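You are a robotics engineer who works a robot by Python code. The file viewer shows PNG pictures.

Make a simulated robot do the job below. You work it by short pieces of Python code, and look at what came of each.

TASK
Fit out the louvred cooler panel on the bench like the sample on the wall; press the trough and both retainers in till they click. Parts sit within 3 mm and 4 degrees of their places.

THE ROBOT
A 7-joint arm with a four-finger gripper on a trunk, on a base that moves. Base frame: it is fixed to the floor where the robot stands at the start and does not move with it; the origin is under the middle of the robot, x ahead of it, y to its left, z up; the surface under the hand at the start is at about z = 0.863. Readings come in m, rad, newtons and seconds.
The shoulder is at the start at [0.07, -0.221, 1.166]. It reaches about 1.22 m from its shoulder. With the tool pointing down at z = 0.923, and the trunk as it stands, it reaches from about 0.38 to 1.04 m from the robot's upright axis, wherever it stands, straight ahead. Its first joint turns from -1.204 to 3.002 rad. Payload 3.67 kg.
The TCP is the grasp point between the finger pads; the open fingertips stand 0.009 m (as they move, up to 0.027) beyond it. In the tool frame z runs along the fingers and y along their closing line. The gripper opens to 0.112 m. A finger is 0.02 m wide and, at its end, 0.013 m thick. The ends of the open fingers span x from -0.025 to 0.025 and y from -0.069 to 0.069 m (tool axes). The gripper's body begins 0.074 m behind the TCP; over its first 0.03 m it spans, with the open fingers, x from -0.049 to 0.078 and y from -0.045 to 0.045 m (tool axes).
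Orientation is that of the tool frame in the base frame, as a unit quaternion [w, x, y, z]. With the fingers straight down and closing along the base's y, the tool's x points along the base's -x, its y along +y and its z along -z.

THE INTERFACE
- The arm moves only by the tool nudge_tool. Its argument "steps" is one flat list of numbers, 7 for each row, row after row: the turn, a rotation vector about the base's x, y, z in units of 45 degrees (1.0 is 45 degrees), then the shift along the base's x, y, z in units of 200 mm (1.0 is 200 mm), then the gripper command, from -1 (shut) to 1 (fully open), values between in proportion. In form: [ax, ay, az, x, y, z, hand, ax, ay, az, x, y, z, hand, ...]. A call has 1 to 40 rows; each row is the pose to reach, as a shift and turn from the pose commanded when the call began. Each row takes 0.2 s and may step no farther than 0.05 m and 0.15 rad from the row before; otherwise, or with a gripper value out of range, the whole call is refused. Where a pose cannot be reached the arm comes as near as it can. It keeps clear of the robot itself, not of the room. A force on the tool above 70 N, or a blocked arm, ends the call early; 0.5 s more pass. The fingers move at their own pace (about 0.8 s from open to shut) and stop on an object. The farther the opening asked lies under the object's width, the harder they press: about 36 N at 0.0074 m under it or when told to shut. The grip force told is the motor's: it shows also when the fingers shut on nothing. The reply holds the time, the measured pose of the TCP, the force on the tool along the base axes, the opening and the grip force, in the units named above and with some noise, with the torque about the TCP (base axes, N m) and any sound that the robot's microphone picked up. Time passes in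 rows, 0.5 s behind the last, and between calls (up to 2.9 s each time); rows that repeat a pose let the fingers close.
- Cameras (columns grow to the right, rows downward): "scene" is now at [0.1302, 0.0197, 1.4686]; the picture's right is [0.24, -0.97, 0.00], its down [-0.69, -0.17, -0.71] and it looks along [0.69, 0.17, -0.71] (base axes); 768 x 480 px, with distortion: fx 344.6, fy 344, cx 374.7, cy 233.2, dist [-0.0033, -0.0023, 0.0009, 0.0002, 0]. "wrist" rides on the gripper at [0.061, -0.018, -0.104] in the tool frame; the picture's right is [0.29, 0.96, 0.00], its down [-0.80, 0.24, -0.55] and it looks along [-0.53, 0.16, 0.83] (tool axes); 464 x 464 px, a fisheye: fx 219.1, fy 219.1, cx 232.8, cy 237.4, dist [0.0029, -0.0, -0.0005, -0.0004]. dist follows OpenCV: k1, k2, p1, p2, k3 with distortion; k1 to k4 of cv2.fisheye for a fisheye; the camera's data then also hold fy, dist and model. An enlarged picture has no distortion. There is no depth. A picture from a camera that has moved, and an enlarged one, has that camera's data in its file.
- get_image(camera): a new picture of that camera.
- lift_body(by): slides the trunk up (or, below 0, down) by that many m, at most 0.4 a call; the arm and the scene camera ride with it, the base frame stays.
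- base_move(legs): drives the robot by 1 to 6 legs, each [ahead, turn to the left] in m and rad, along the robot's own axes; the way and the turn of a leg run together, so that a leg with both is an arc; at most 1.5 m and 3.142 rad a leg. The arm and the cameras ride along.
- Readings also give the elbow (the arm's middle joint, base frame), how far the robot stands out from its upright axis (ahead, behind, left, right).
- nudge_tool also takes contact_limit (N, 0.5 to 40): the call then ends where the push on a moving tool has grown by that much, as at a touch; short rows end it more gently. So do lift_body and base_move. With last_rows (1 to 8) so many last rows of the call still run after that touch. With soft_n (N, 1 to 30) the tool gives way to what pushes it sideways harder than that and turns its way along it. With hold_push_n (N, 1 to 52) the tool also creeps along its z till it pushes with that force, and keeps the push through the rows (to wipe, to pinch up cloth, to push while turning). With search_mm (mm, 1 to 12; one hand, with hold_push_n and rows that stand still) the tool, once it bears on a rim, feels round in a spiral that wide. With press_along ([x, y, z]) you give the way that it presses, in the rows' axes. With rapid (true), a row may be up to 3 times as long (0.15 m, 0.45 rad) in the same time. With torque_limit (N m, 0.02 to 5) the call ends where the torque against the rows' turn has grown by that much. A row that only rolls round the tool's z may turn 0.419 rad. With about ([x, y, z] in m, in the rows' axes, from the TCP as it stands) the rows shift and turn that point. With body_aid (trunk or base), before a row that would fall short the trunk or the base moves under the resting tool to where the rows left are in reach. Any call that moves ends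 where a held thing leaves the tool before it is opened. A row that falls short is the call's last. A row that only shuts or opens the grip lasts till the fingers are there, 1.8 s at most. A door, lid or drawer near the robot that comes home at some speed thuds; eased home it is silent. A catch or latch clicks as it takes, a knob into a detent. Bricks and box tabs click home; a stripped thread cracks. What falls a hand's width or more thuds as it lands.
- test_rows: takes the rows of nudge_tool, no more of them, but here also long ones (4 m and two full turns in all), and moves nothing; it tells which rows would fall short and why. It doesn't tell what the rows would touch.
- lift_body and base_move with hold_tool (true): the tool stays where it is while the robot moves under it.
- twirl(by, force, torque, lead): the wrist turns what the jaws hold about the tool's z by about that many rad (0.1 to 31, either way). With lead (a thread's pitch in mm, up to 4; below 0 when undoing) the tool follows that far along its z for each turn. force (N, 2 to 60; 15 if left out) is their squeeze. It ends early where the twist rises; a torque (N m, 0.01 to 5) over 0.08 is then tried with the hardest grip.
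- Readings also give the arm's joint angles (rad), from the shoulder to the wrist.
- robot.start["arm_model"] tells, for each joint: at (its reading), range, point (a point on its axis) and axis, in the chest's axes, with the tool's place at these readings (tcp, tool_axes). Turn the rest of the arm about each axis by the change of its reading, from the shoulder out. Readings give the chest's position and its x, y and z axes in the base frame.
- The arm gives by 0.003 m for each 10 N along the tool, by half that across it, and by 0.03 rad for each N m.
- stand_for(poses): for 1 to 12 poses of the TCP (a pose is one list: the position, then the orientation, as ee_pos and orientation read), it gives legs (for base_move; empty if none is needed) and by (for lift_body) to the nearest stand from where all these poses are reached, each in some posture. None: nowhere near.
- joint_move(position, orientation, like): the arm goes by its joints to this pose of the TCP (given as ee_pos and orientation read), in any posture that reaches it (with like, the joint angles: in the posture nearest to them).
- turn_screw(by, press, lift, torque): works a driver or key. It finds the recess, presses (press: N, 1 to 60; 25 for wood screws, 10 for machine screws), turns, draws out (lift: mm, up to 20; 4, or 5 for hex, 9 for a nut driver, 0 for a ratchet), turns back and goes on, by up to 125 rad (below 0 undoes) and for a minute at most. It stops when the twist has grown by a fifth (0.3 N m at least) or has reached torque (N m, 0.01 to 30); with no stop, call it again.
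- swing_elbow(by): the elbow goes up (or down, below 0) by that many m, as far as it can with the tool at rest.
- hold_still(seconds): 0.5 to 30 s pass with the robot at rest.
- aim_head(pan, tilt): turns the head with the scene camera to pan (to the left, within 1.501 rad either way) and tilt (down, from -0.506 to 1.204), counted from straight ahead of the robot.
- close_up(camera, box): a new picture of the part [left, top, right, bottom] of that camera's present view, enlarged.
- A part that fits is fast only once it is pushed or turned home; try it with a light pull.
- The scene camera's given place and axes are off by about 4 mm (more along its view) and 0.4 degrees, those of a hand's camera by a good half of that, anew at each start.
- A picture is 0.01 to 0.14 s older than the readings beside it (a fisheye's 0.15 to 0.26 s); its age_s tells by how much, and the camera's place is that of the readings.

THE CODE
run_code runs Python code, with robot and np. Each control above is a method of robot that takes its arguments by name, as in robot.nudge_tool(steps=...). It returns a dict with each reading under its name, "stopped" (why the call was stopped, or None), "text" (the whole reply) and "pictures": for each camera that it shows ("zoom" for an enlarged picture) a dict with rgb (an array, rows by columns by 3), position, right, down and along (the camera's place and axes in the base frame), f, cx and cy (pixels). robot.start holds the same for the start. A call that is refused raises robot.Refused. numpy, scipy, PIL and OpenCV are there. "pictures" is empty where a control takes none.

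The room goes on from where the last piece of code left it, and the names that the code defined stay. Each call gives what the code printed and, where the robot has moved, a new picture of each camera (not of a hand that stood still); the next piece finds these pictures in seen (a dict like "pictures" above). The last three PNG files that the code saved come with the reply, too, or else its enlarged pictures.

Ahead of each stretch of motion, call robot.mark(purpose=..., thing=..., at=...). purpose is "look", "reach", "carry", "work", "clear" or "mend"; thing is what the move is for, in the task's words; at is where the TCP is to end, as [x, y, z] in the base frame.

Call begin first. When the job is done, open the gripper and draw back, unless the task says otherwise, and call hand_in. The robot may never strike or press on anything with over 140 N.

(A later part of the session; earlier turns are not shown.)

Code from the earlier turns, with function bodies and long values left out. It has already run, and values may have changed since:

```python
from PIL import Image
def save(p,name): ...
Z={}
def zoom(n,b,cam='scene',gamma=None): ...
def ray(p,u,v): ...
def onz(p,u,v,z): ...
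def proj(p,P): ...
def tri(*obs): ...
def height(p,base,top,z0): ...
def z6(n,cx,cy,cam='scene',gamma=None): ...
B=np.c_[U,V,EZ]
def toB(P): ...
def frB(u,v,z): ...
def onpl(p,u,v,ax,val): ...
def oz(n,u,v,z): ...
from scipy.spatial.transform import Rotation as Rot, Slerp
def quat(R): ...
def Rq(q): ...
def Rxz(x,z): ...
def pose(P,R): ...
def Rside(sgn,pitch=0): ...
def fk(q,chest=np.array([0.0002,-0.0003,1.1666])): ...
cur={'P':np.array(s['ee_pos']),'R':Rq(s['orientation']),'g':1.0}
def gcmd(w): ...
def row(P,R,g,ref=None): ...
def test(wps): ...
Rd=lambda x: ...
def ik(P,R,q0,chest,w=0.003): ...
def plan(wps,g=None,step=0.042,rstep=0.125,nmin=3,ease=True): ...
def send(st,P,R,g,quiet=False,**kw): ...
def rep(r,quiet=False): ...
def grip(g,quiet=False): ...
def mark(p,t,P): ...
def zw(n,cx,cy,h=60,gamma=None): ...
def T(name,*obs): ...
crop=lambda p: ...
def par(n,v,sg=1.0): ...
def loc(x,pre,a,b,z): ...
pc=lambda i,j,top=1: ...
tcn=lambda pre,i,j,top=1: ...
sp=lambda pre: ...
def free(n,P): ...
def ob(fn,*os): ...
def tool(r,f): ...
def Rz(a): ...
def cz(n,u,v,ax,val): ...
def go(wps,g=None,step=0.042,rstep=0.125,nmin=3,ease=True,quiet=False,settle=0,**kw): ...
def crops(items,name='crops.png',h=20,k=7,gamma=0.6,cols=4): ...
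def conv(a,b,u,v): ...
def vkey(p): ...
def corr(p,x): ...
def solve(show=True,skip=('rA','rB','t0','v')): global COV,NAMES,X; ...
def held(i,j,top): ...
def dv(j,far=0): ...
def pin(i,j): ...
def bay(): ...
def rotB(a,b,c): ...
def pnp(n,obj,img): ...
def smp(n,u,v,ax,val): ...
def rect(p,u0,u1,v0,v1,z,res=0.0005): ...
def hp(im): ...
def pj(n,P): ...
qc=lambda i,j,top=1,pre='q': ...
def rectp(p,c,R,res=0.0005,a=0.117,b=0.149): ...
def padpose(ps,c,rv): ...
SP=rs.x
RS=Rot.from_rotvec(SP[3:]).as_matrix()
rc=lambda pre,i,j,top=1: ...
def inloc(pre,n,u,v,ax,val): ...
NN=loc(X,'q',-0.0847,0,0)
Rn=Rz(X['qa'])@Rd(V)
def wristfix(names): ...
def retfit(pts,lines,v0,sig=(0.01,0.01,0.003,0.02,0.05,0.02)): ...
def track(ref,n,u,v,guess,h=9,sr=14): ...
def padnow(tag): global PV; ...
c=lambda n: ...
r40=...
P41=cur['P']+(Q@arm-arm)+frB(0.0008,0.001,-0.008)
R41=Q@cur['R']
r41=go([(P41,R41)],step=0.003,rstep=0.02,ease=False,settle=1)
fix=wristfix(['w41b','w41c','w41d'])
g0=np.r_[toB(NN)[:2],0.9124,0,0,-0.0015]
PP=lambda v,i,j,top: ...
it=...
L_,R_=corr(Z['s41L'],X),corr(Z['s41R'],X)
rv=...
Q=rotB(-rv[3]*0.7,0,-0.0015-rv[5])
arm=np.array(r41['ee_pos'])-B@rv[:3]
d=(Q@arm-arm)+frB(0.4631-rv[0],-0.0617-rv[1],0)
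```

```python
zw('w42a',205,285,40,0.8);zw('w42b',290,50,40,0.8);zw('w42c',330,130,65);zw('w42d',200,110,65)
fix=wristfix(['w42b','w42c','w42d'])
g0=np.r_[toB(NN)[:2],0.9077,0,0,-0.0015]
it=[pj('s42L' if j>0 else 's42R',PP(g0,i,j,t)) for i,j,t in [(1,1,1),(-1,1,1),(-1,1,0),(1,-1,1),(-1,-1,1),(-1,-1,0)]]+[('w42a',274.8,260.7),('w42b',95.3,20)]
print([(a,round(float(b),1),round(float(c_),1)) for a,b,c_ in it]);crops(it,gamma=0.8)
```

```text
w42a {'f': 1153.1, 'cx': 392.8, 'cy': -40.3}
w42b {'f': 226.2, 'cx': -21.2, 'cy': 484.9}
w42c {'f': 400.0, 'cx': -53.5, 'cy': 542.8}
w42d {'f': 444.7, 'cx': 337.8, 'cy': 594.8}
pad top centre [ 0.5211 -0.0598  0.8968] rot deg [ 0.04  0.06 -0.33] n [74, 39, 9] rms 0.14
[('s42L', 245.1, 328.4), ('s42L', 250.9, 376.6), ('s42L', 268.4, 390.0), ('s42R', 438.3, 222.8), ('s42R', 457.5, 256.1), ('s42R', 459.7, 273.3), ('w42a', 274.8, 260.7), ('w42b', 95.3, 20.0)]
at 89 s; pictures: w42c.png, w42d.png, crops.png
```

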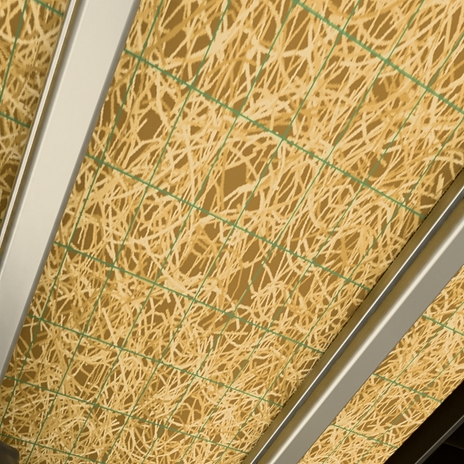

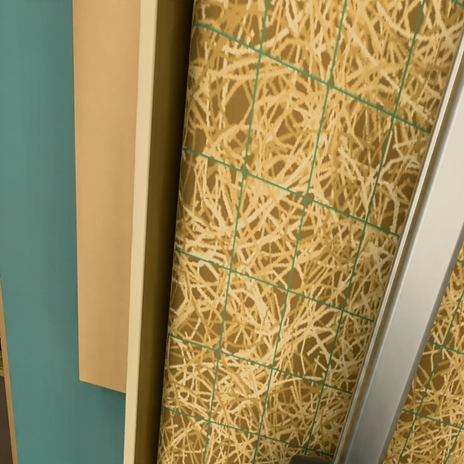

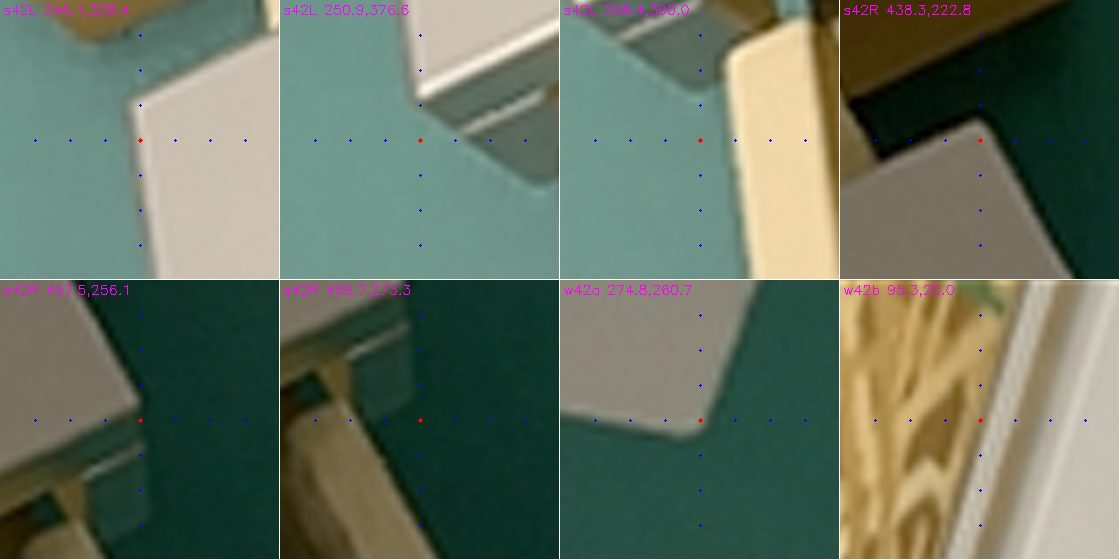

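```python
R43=rotB(0,0,0.003)@cur['R'];P43=cur['P']+frB(-0.0013,0,0)
mark('mend','second retainer',P43-[0,0,0.008])
r43=go([(P43+[0,0,0.001],R43),(P43+[0,0,-0.013],R43)],step=0.002,contact_limit=8,ease=False)
z6('s43L',180,385,gamma=0.8);z6('s43R',330,315,gamma=0.8)
```

```text
time_s: 91.8
ee_pos: [0.431, 0.2148, 0.9268]
orientation: [0.015, 0.392, 0.919, 0.033]
force: [-0.5, 0.4, -2.3]
torque: [-0.11, 0.13, -0.01]
gripper_width: 0.0121
grasp_force: 35.7
joint angles: [1.484, 0.077, 1.578, 2.185, 1.429, 1.606, -0.234]
elbow: [0.6292, -0.2285, 1.1239]
joints allow a turn about the tool's z of: [3.316, -2.793]
trunk travel left (down, up): [-0.62, 0.22]
robot x, y, heading: [0.0406, -0.0004, -0.004]
stands out: [0.674, 0.28, 0.3, 0.306]
chest position: [0.0431, 0.0008, 1.1712]
chest axes: [[1.0, -0.0023, -0.0002], [0.0023, 1.0, 0.0001], [0.0002, -0.0001, 1.0]]
head pan, tilt: [0.241, 0.787]
heard: snap
stopped in row 8: the force on the tool changed by as much as was asked; the commanded pose now lies on the row's line, as far along as the tool got
  >> stopped stopped in row 8: the force on the tool changed by as much as was asked; the commanded pose now lies on the row's line, as far along as the tool got uvz [ 0.4603 -0.1414  0.9268] cmd [ 0.4603 -0.1414  0.9268] F [-0.1  0.6 -2.3] T [ 0.01  0.17 -0.01] rot err deg [ 0.15 -0.   -0.31] w 0.0121 elbow [ 0.298 -0.599  1.124]
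s43L {'f': 2051.1, 'cx': 1546.5, 'cy': -666.7}
s43R {'f': 2063.0, 'cx': 651.7, 'cy': -250.7}
at 92 s; pictures: scene, wrist, s43L.png, s43R.png
```

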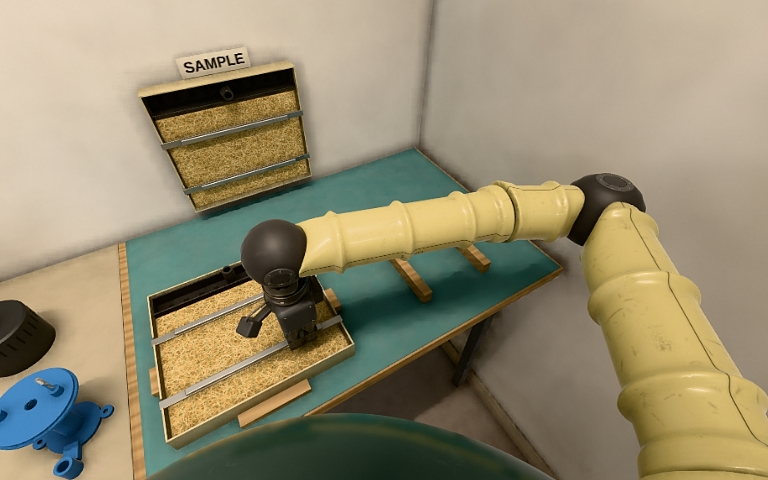

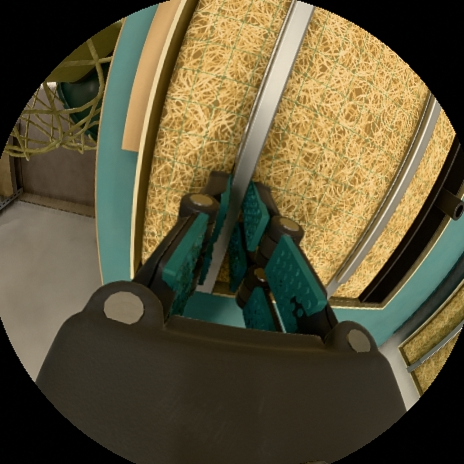

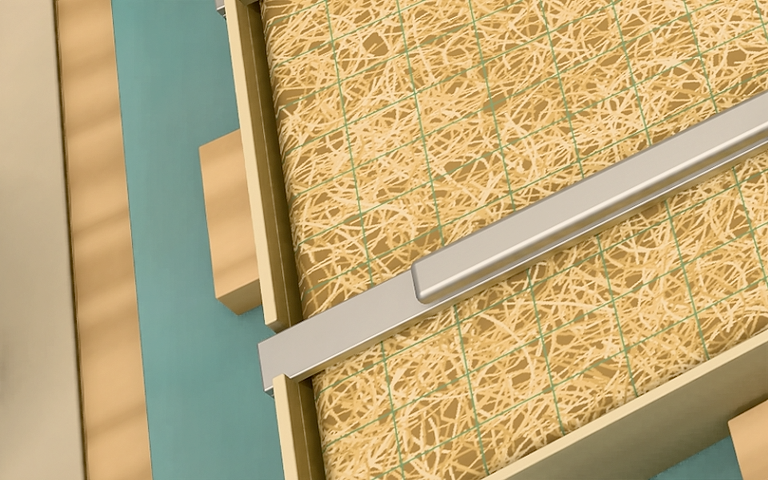

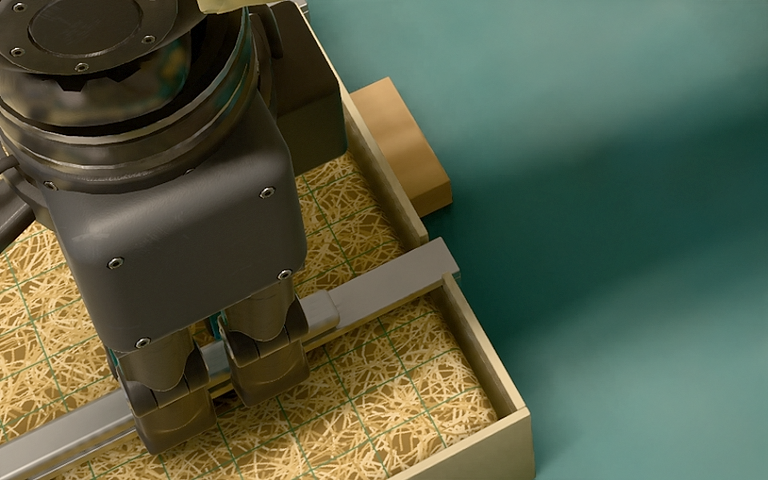

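```python
mark('work','second retainer',cur['P'])
P0=cur['P'].copy()
r44=go([(P0+[0,0,-0.010],cur['R'])],step=0.003,ease=False)
r45=go([(P0+[0,0,0.0035],cur['R'])],step=0.004,ease=False,settle=2)
z6('s45L',180,385,gamma=0.8);z6('s45R',330,315,gamma=0.8)
crops([('s43L',262,340),('s43L',270,385),('s43R',436,237),('s43R',529,412),('s45L',262,340),('s45L',270,385),('s45R',436,237),('s45R',529,412)],gamma=0.8)
```

```text
time_s: 92.8
ee_pos: [0.4309, 0.2148, 0.9266]
orientation: [0.015, 0.393, 0.919, 0.036]
force: [1.6, -0.1, 26.9]
torque: [0.06, 0.34, -0.06]
gripper_width: 0.0127
grasp_force: 35.7
joint angles: [1.484, 0.077, 1.574, 2.185, 1.426, 1.602, -0.234]
elbow: [0.6326, -0.2273, 1.1274]
joints allow a turn about the tool's z of: [3.316, -2.793]
trunk travel left (down, up): [-0.62, 0.22]
robot x, y, heading: [0.0406, -0.0004, -0.004]
stands out: [0.673, 0.28, 0.3, 0.306]
chest position: [0.0427, -0.0013, 1.1721]
chest axes: [[1.0, -0.0024, 0.0006], [0.0024, 1.0, 0.0007], [-0.0006, -0.0007, 1.0]]
head pan, tilt: [0.241, 0.787]
  >> stopped None uvz [ 0.4603 -0.1413  0.9266] cmd [ 0.4603 -0.1414  0.9168] F [ 1.1 -1.2 26.9] T [ 0.28  0.21 -0.06] rot err deg [ 0.29 -0.32 -0.41] w 0.0127 elbow [ 0.302 -0.601  1.127]
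time_s: 94.1
ee_pos: [0.4312, 0.2151, 0.9268]
orientation: [0.015, 0.393, 0.919, 0.03]
force: [-1.0, 1.0, -8.4]
mean force: [-1.27, 0.73, -8.41]
torque: [-0.22, 0.17, -0.1]
gripper_width: 0.0127
grasp_force: 36.0
joint angles: [1.489, 0.075, 1.574, 2.183, 1.436, 1.602, -0.234]
elbow: [0.6311, -0.2265, 1.1309]
joints allow a turn about the tool's z of: [3.316, -2.793]
trunk travel left (down, up): [-0.62, 0.22]
robot x, y, heading: [0.0406, -0.0004, -0.004]
stands out: [0.674, 0.28, 0.3, 0.305]
chest position: [0.0442, -0.0006, 1.1711]
chest axes: [[1.0, -0.0023, -0.0004], [0.0023, 1.0, -0.0001], [0.0004, 0.0001, 1.0]]
head pan, tilt: [0.241, 0.787]
  >> stopped None uvz [ 0.4607 -0.1413  0.9268] cmd [ 0.4603 -0.1414  0.9303] F [-0.   1.4 -8.4] T [-0.04  0.27 -0.1 ] rot err deg [ 0.02  0.31 -0.42] w 0.0127 elbow [ 0.301 -0.599  1.131]
s45L {'f': 2051.1, 'cx': 1546.5, 'cy': -666.7}
s45R {'f': 2063.0, 'cx': 651.7, 'cy': -250.7}
at 94 s; pictures: scene, wrist, s45L.png, s45R.png, crops.png
```

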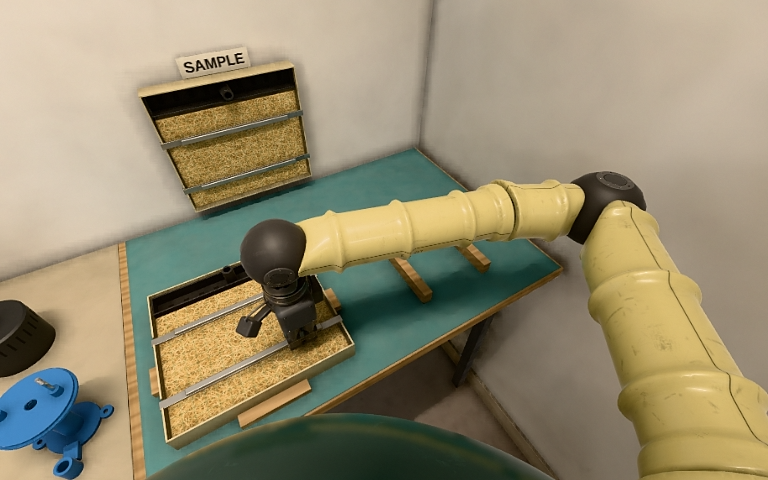

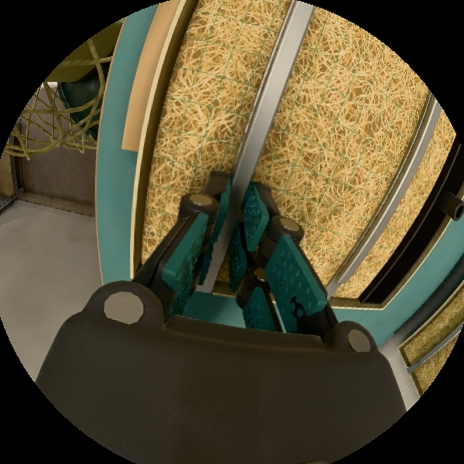

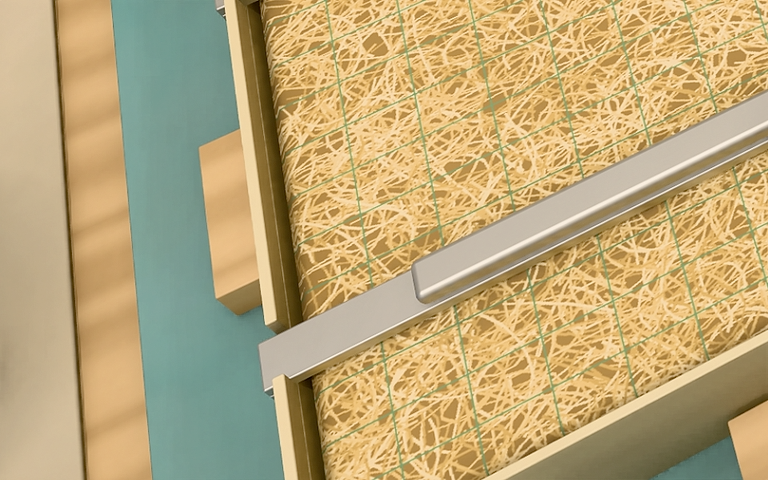

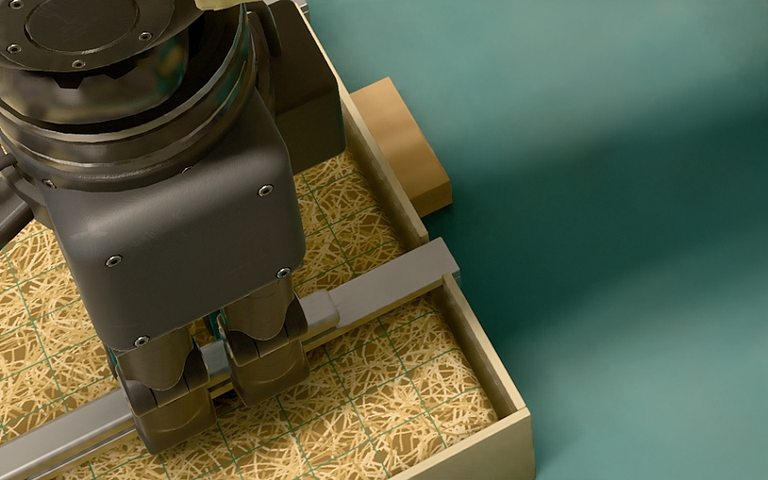

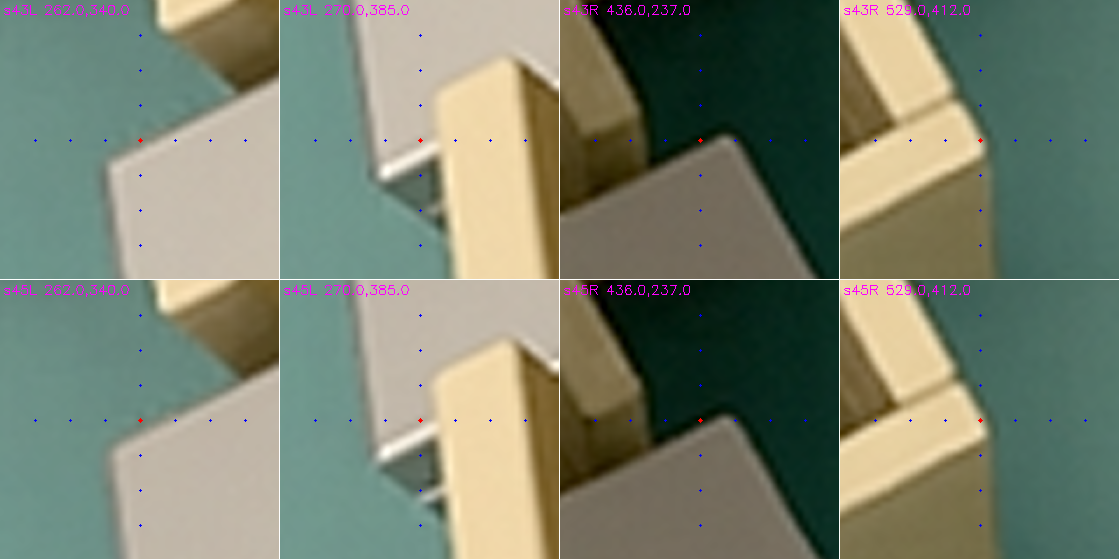

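```python
Pf=frB(0.48,-0.14,1.12)
mark('clear','second retainer',Pf)
grip(gcmd(0.03),quiet=False)
r46=go([(cur['P']+[0,0,0.04],cur['R']),(Pf,Rn)],g=gcmd(0.08))
padnow('p46')
zoom('fin',[135,225,375,455]);z6('finL',175,365,gamma=0.8);z6('finR',320,300,gamma=0.8)
```

```text
time_s: 95.5
ee_pos: [0.4315, 0.215, 0.9267]
orientation: [0.013, 0.393, 0.919, 0.028]
force: [0.5, 0.7, -0.3]
mean force: [-0.17, -0.08, 0.38]
torque: [0.01, 0.01, -0.01]
gripper_width: 0.0298
grasp_force: 0.0
joint angles: [1.489, 0.075, 1.574, 2.178, 1.44, 1.602, -0.237]
elbow: [0.6311, -0.2265, 1.1309]
joints allow a turn about the tool's z of: [3.316, -2.793]
trunk travel left (down, up): [-0.62, 0.22]
robot x, y, heading: [0.0406, -0.0004, -0.004]
stands out: [0.674, 0.28, 0.3, 0.305]
chest position: [0.044, -0.0008, 1.1713]
chest axes: [[1.0, -0.0024, -0.0001], [0.0024, 1.0, 0.0001], [0.0001, -0.0001, 1.0]]
head pan, tilt: [0.241, 0.787]
  >> stopped None uvz [ 0.4608 -0.1416  0.9267] cmd [ 0.4603 -0.1414  0.9303] F [ 0.8  0.2 -0.3] T [ 0.01  0.   -0.01] rot err deg [ 0.14  0.62 -0.42] w 0.0298 elbow [ 0.301 -0.599  1.131]
time_s: 97.4
ee_pos: [0.4441, 0.2318, 1.1223]
orientation: [-0.002, 0.397, 0.918, 0.003]
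force: [-0.6, -0.7, -0.4]
torque: [0.03, 0.05, 0.02]
gripper_width: 0.0801
grasp_force: 0.1
joint angles: [1.74, 0.044, 1.81, 2.042, 1.833, 1.702, -0.291]
elbow: [0.6252, -0.2085, 1.268]
joints allow a turn about the tool's z of: [4.014, -2.618]
trunk travel left (down, up): [-0.62, 0.22]
robot x, y, heading: [0.0406, -0.0004, -0.004]
stands out: [0.669, 0.28, 0.3, 0.3]
chest position: [0.0442, -0.0008, 1.1714]
chest axes: [[1.0, -0.0024, -0.0003], [0.0024, 1.0, 0.0001], [0.0003, -0.0001, 1.0]]
head pan, tilt: [0.241, 0.787]
  >> stopped None uvz [ 0.4815 -0.1381  1.1223] cmd [ 0.48 -0.14  1.12] F [-0.9 -0.1 -0.4] T [0.06 0.02 0.02] rot err deg [ 0.35 -0.23 -0.26] w 0.0801 elbow [ 0.309 -0.582  1.268]
pad top centre [ 0.5215 -0.0601  0.896 ] rot deg [ 0.07  0.07 -0.09] n [40, 22, 42, 15] rms 0.11
panel corner shifts mm [[0.3, 0.3], [-0.2, -0.1], [-0.3, 0.2], [-0.2, 0.3]]
pad centre rel panel [-0.0242  0.0006 -0.0084] (sample -0.0242, 0.0002)
fin {'f': 715.2, 'cx': 633.4, 'cy': 17.3}
finL {'f': 2051.1, 'cx': 1576.0, 'cy': -547.1}
finR {'f': 2063.0, 'cx': 711.7, 'cy': -160.4}
at 97 s; pictures: scene, wrist, fin.png, finL.png, finR.png
```

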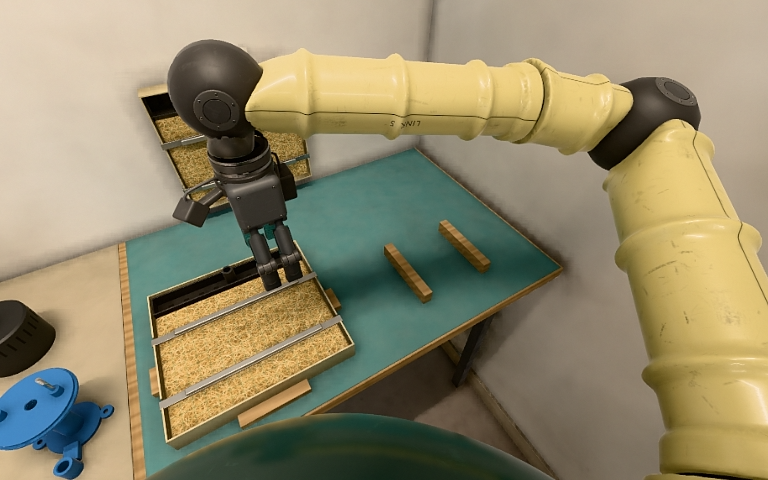

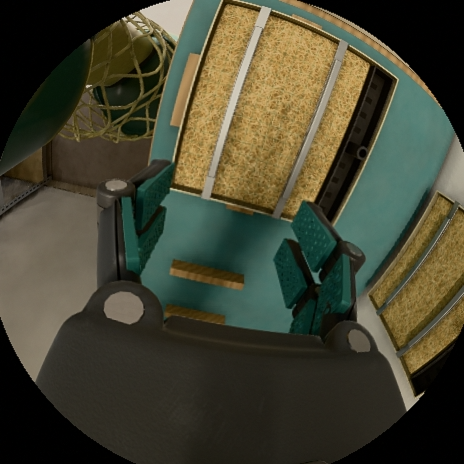

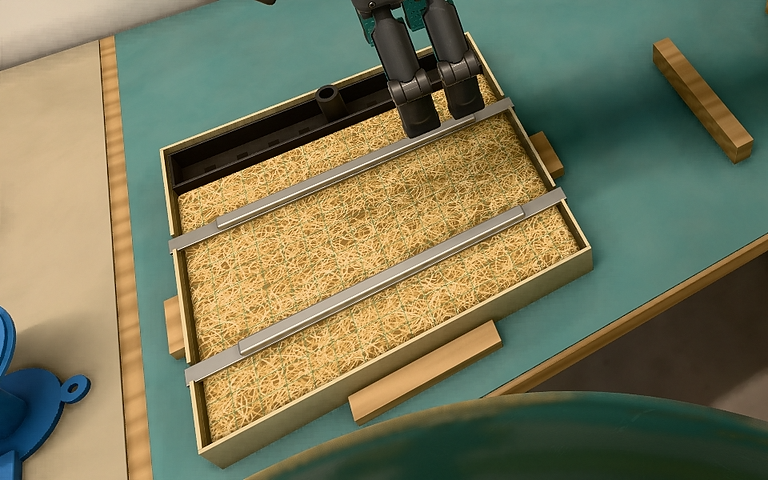

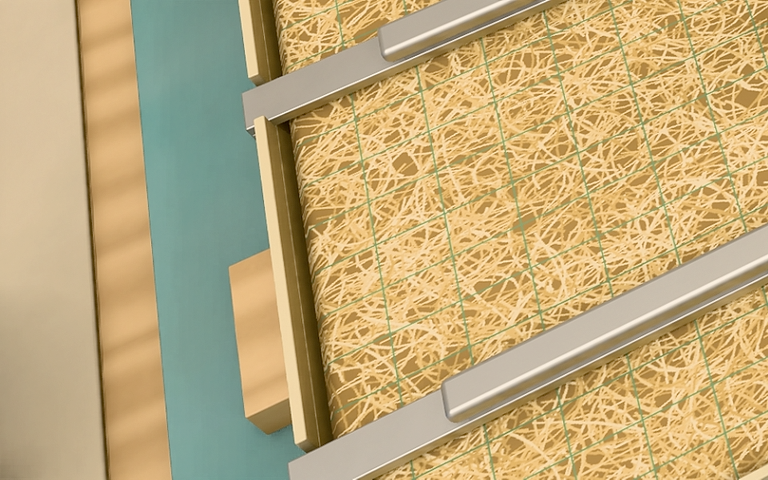

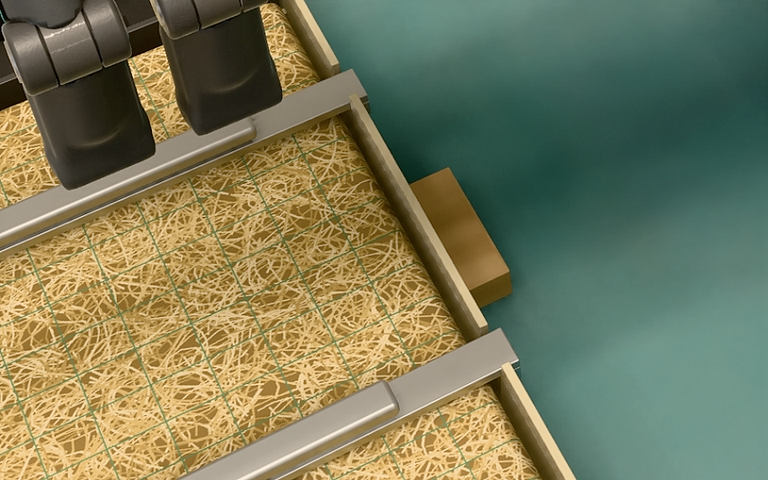

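```python
for nm,a,b,g in [('far',(242,93),(352,68),0.585),('near',(287.5,463.5),(499.5,326.5),0.463)]:
    v=retfit([(c('finL'),*a,1,1,1),(c('finR'),*b,1,-1,1)],[],[g,-0.062,0.9005,0,0,0],sig=(0.01,0.01,0.01,0.005,0.01,0.02))
    print(nm,'rel panel',v[:3]-[X['qu'],X['qv'],X['pz']])
A_=rectp(c('smp3'),SP[:3]+RS@[0,0,-0.004],RS,res=0.0006,a=0.165,b=0.175)[0]
B_=rectp(c('fin'),np.array([X['qu'],X['qv'],X['pz']-0.004]),Rz(X['qa']),res=0.0006,a=0.165,b=0.175)[0]
Image.fromarray((255*(np.hstack([A_,B_])/255)**0.7).astype(np.uint8)).save('cmp.png')
```

```text
bar top centre [ 0.5848 -0.062   0.9   ] rot [ 0.0001  0.     -0.0022] sd [0.0004 0.0003 0.0005 0.0049 0.01   0.0041] res [ 0.   0.  -0.  -0.  -0.   0.  -0.1  0.   0.  -0.1]
far rel panel [ 0.0367 -0.0001 -0.0045]
bar top centre [ 0.4629 -0.0617  0.8999] rot [-0.0001  0.      0.0028] sd [0.0003 0.0003 0.0005 0.0049 0.01   0.003 ] res [-0.  -0.   0.   0.  -0.   0.  -0.1 -0.   0.   0.1]
near rel panel [-0.0852  0.0002 -0.0045]
at 97 s; pictures: cmp.png
```

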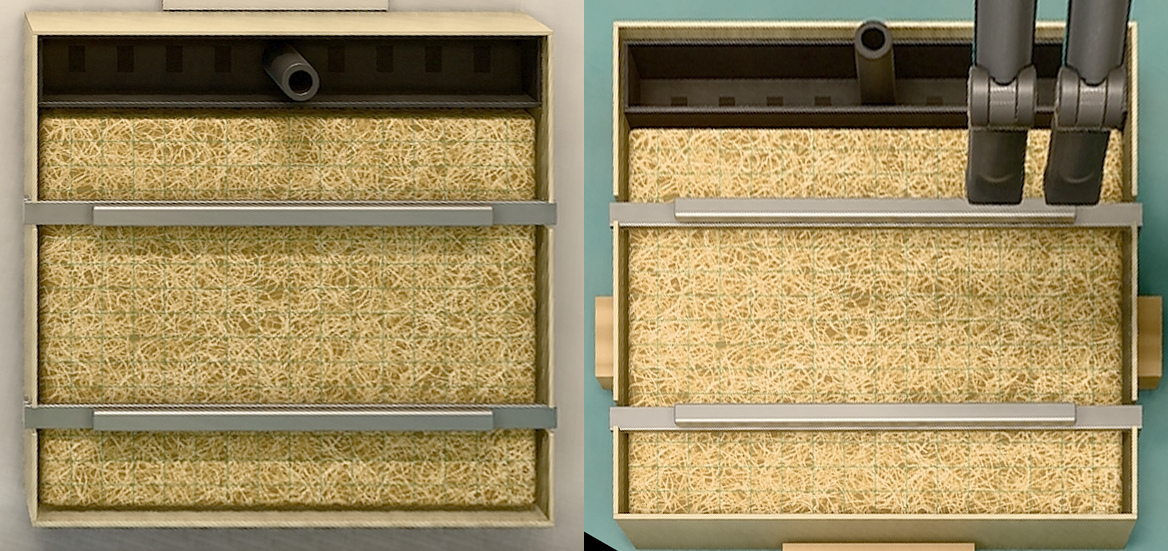

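Request:
hand_in()

```text
Handed in.
```

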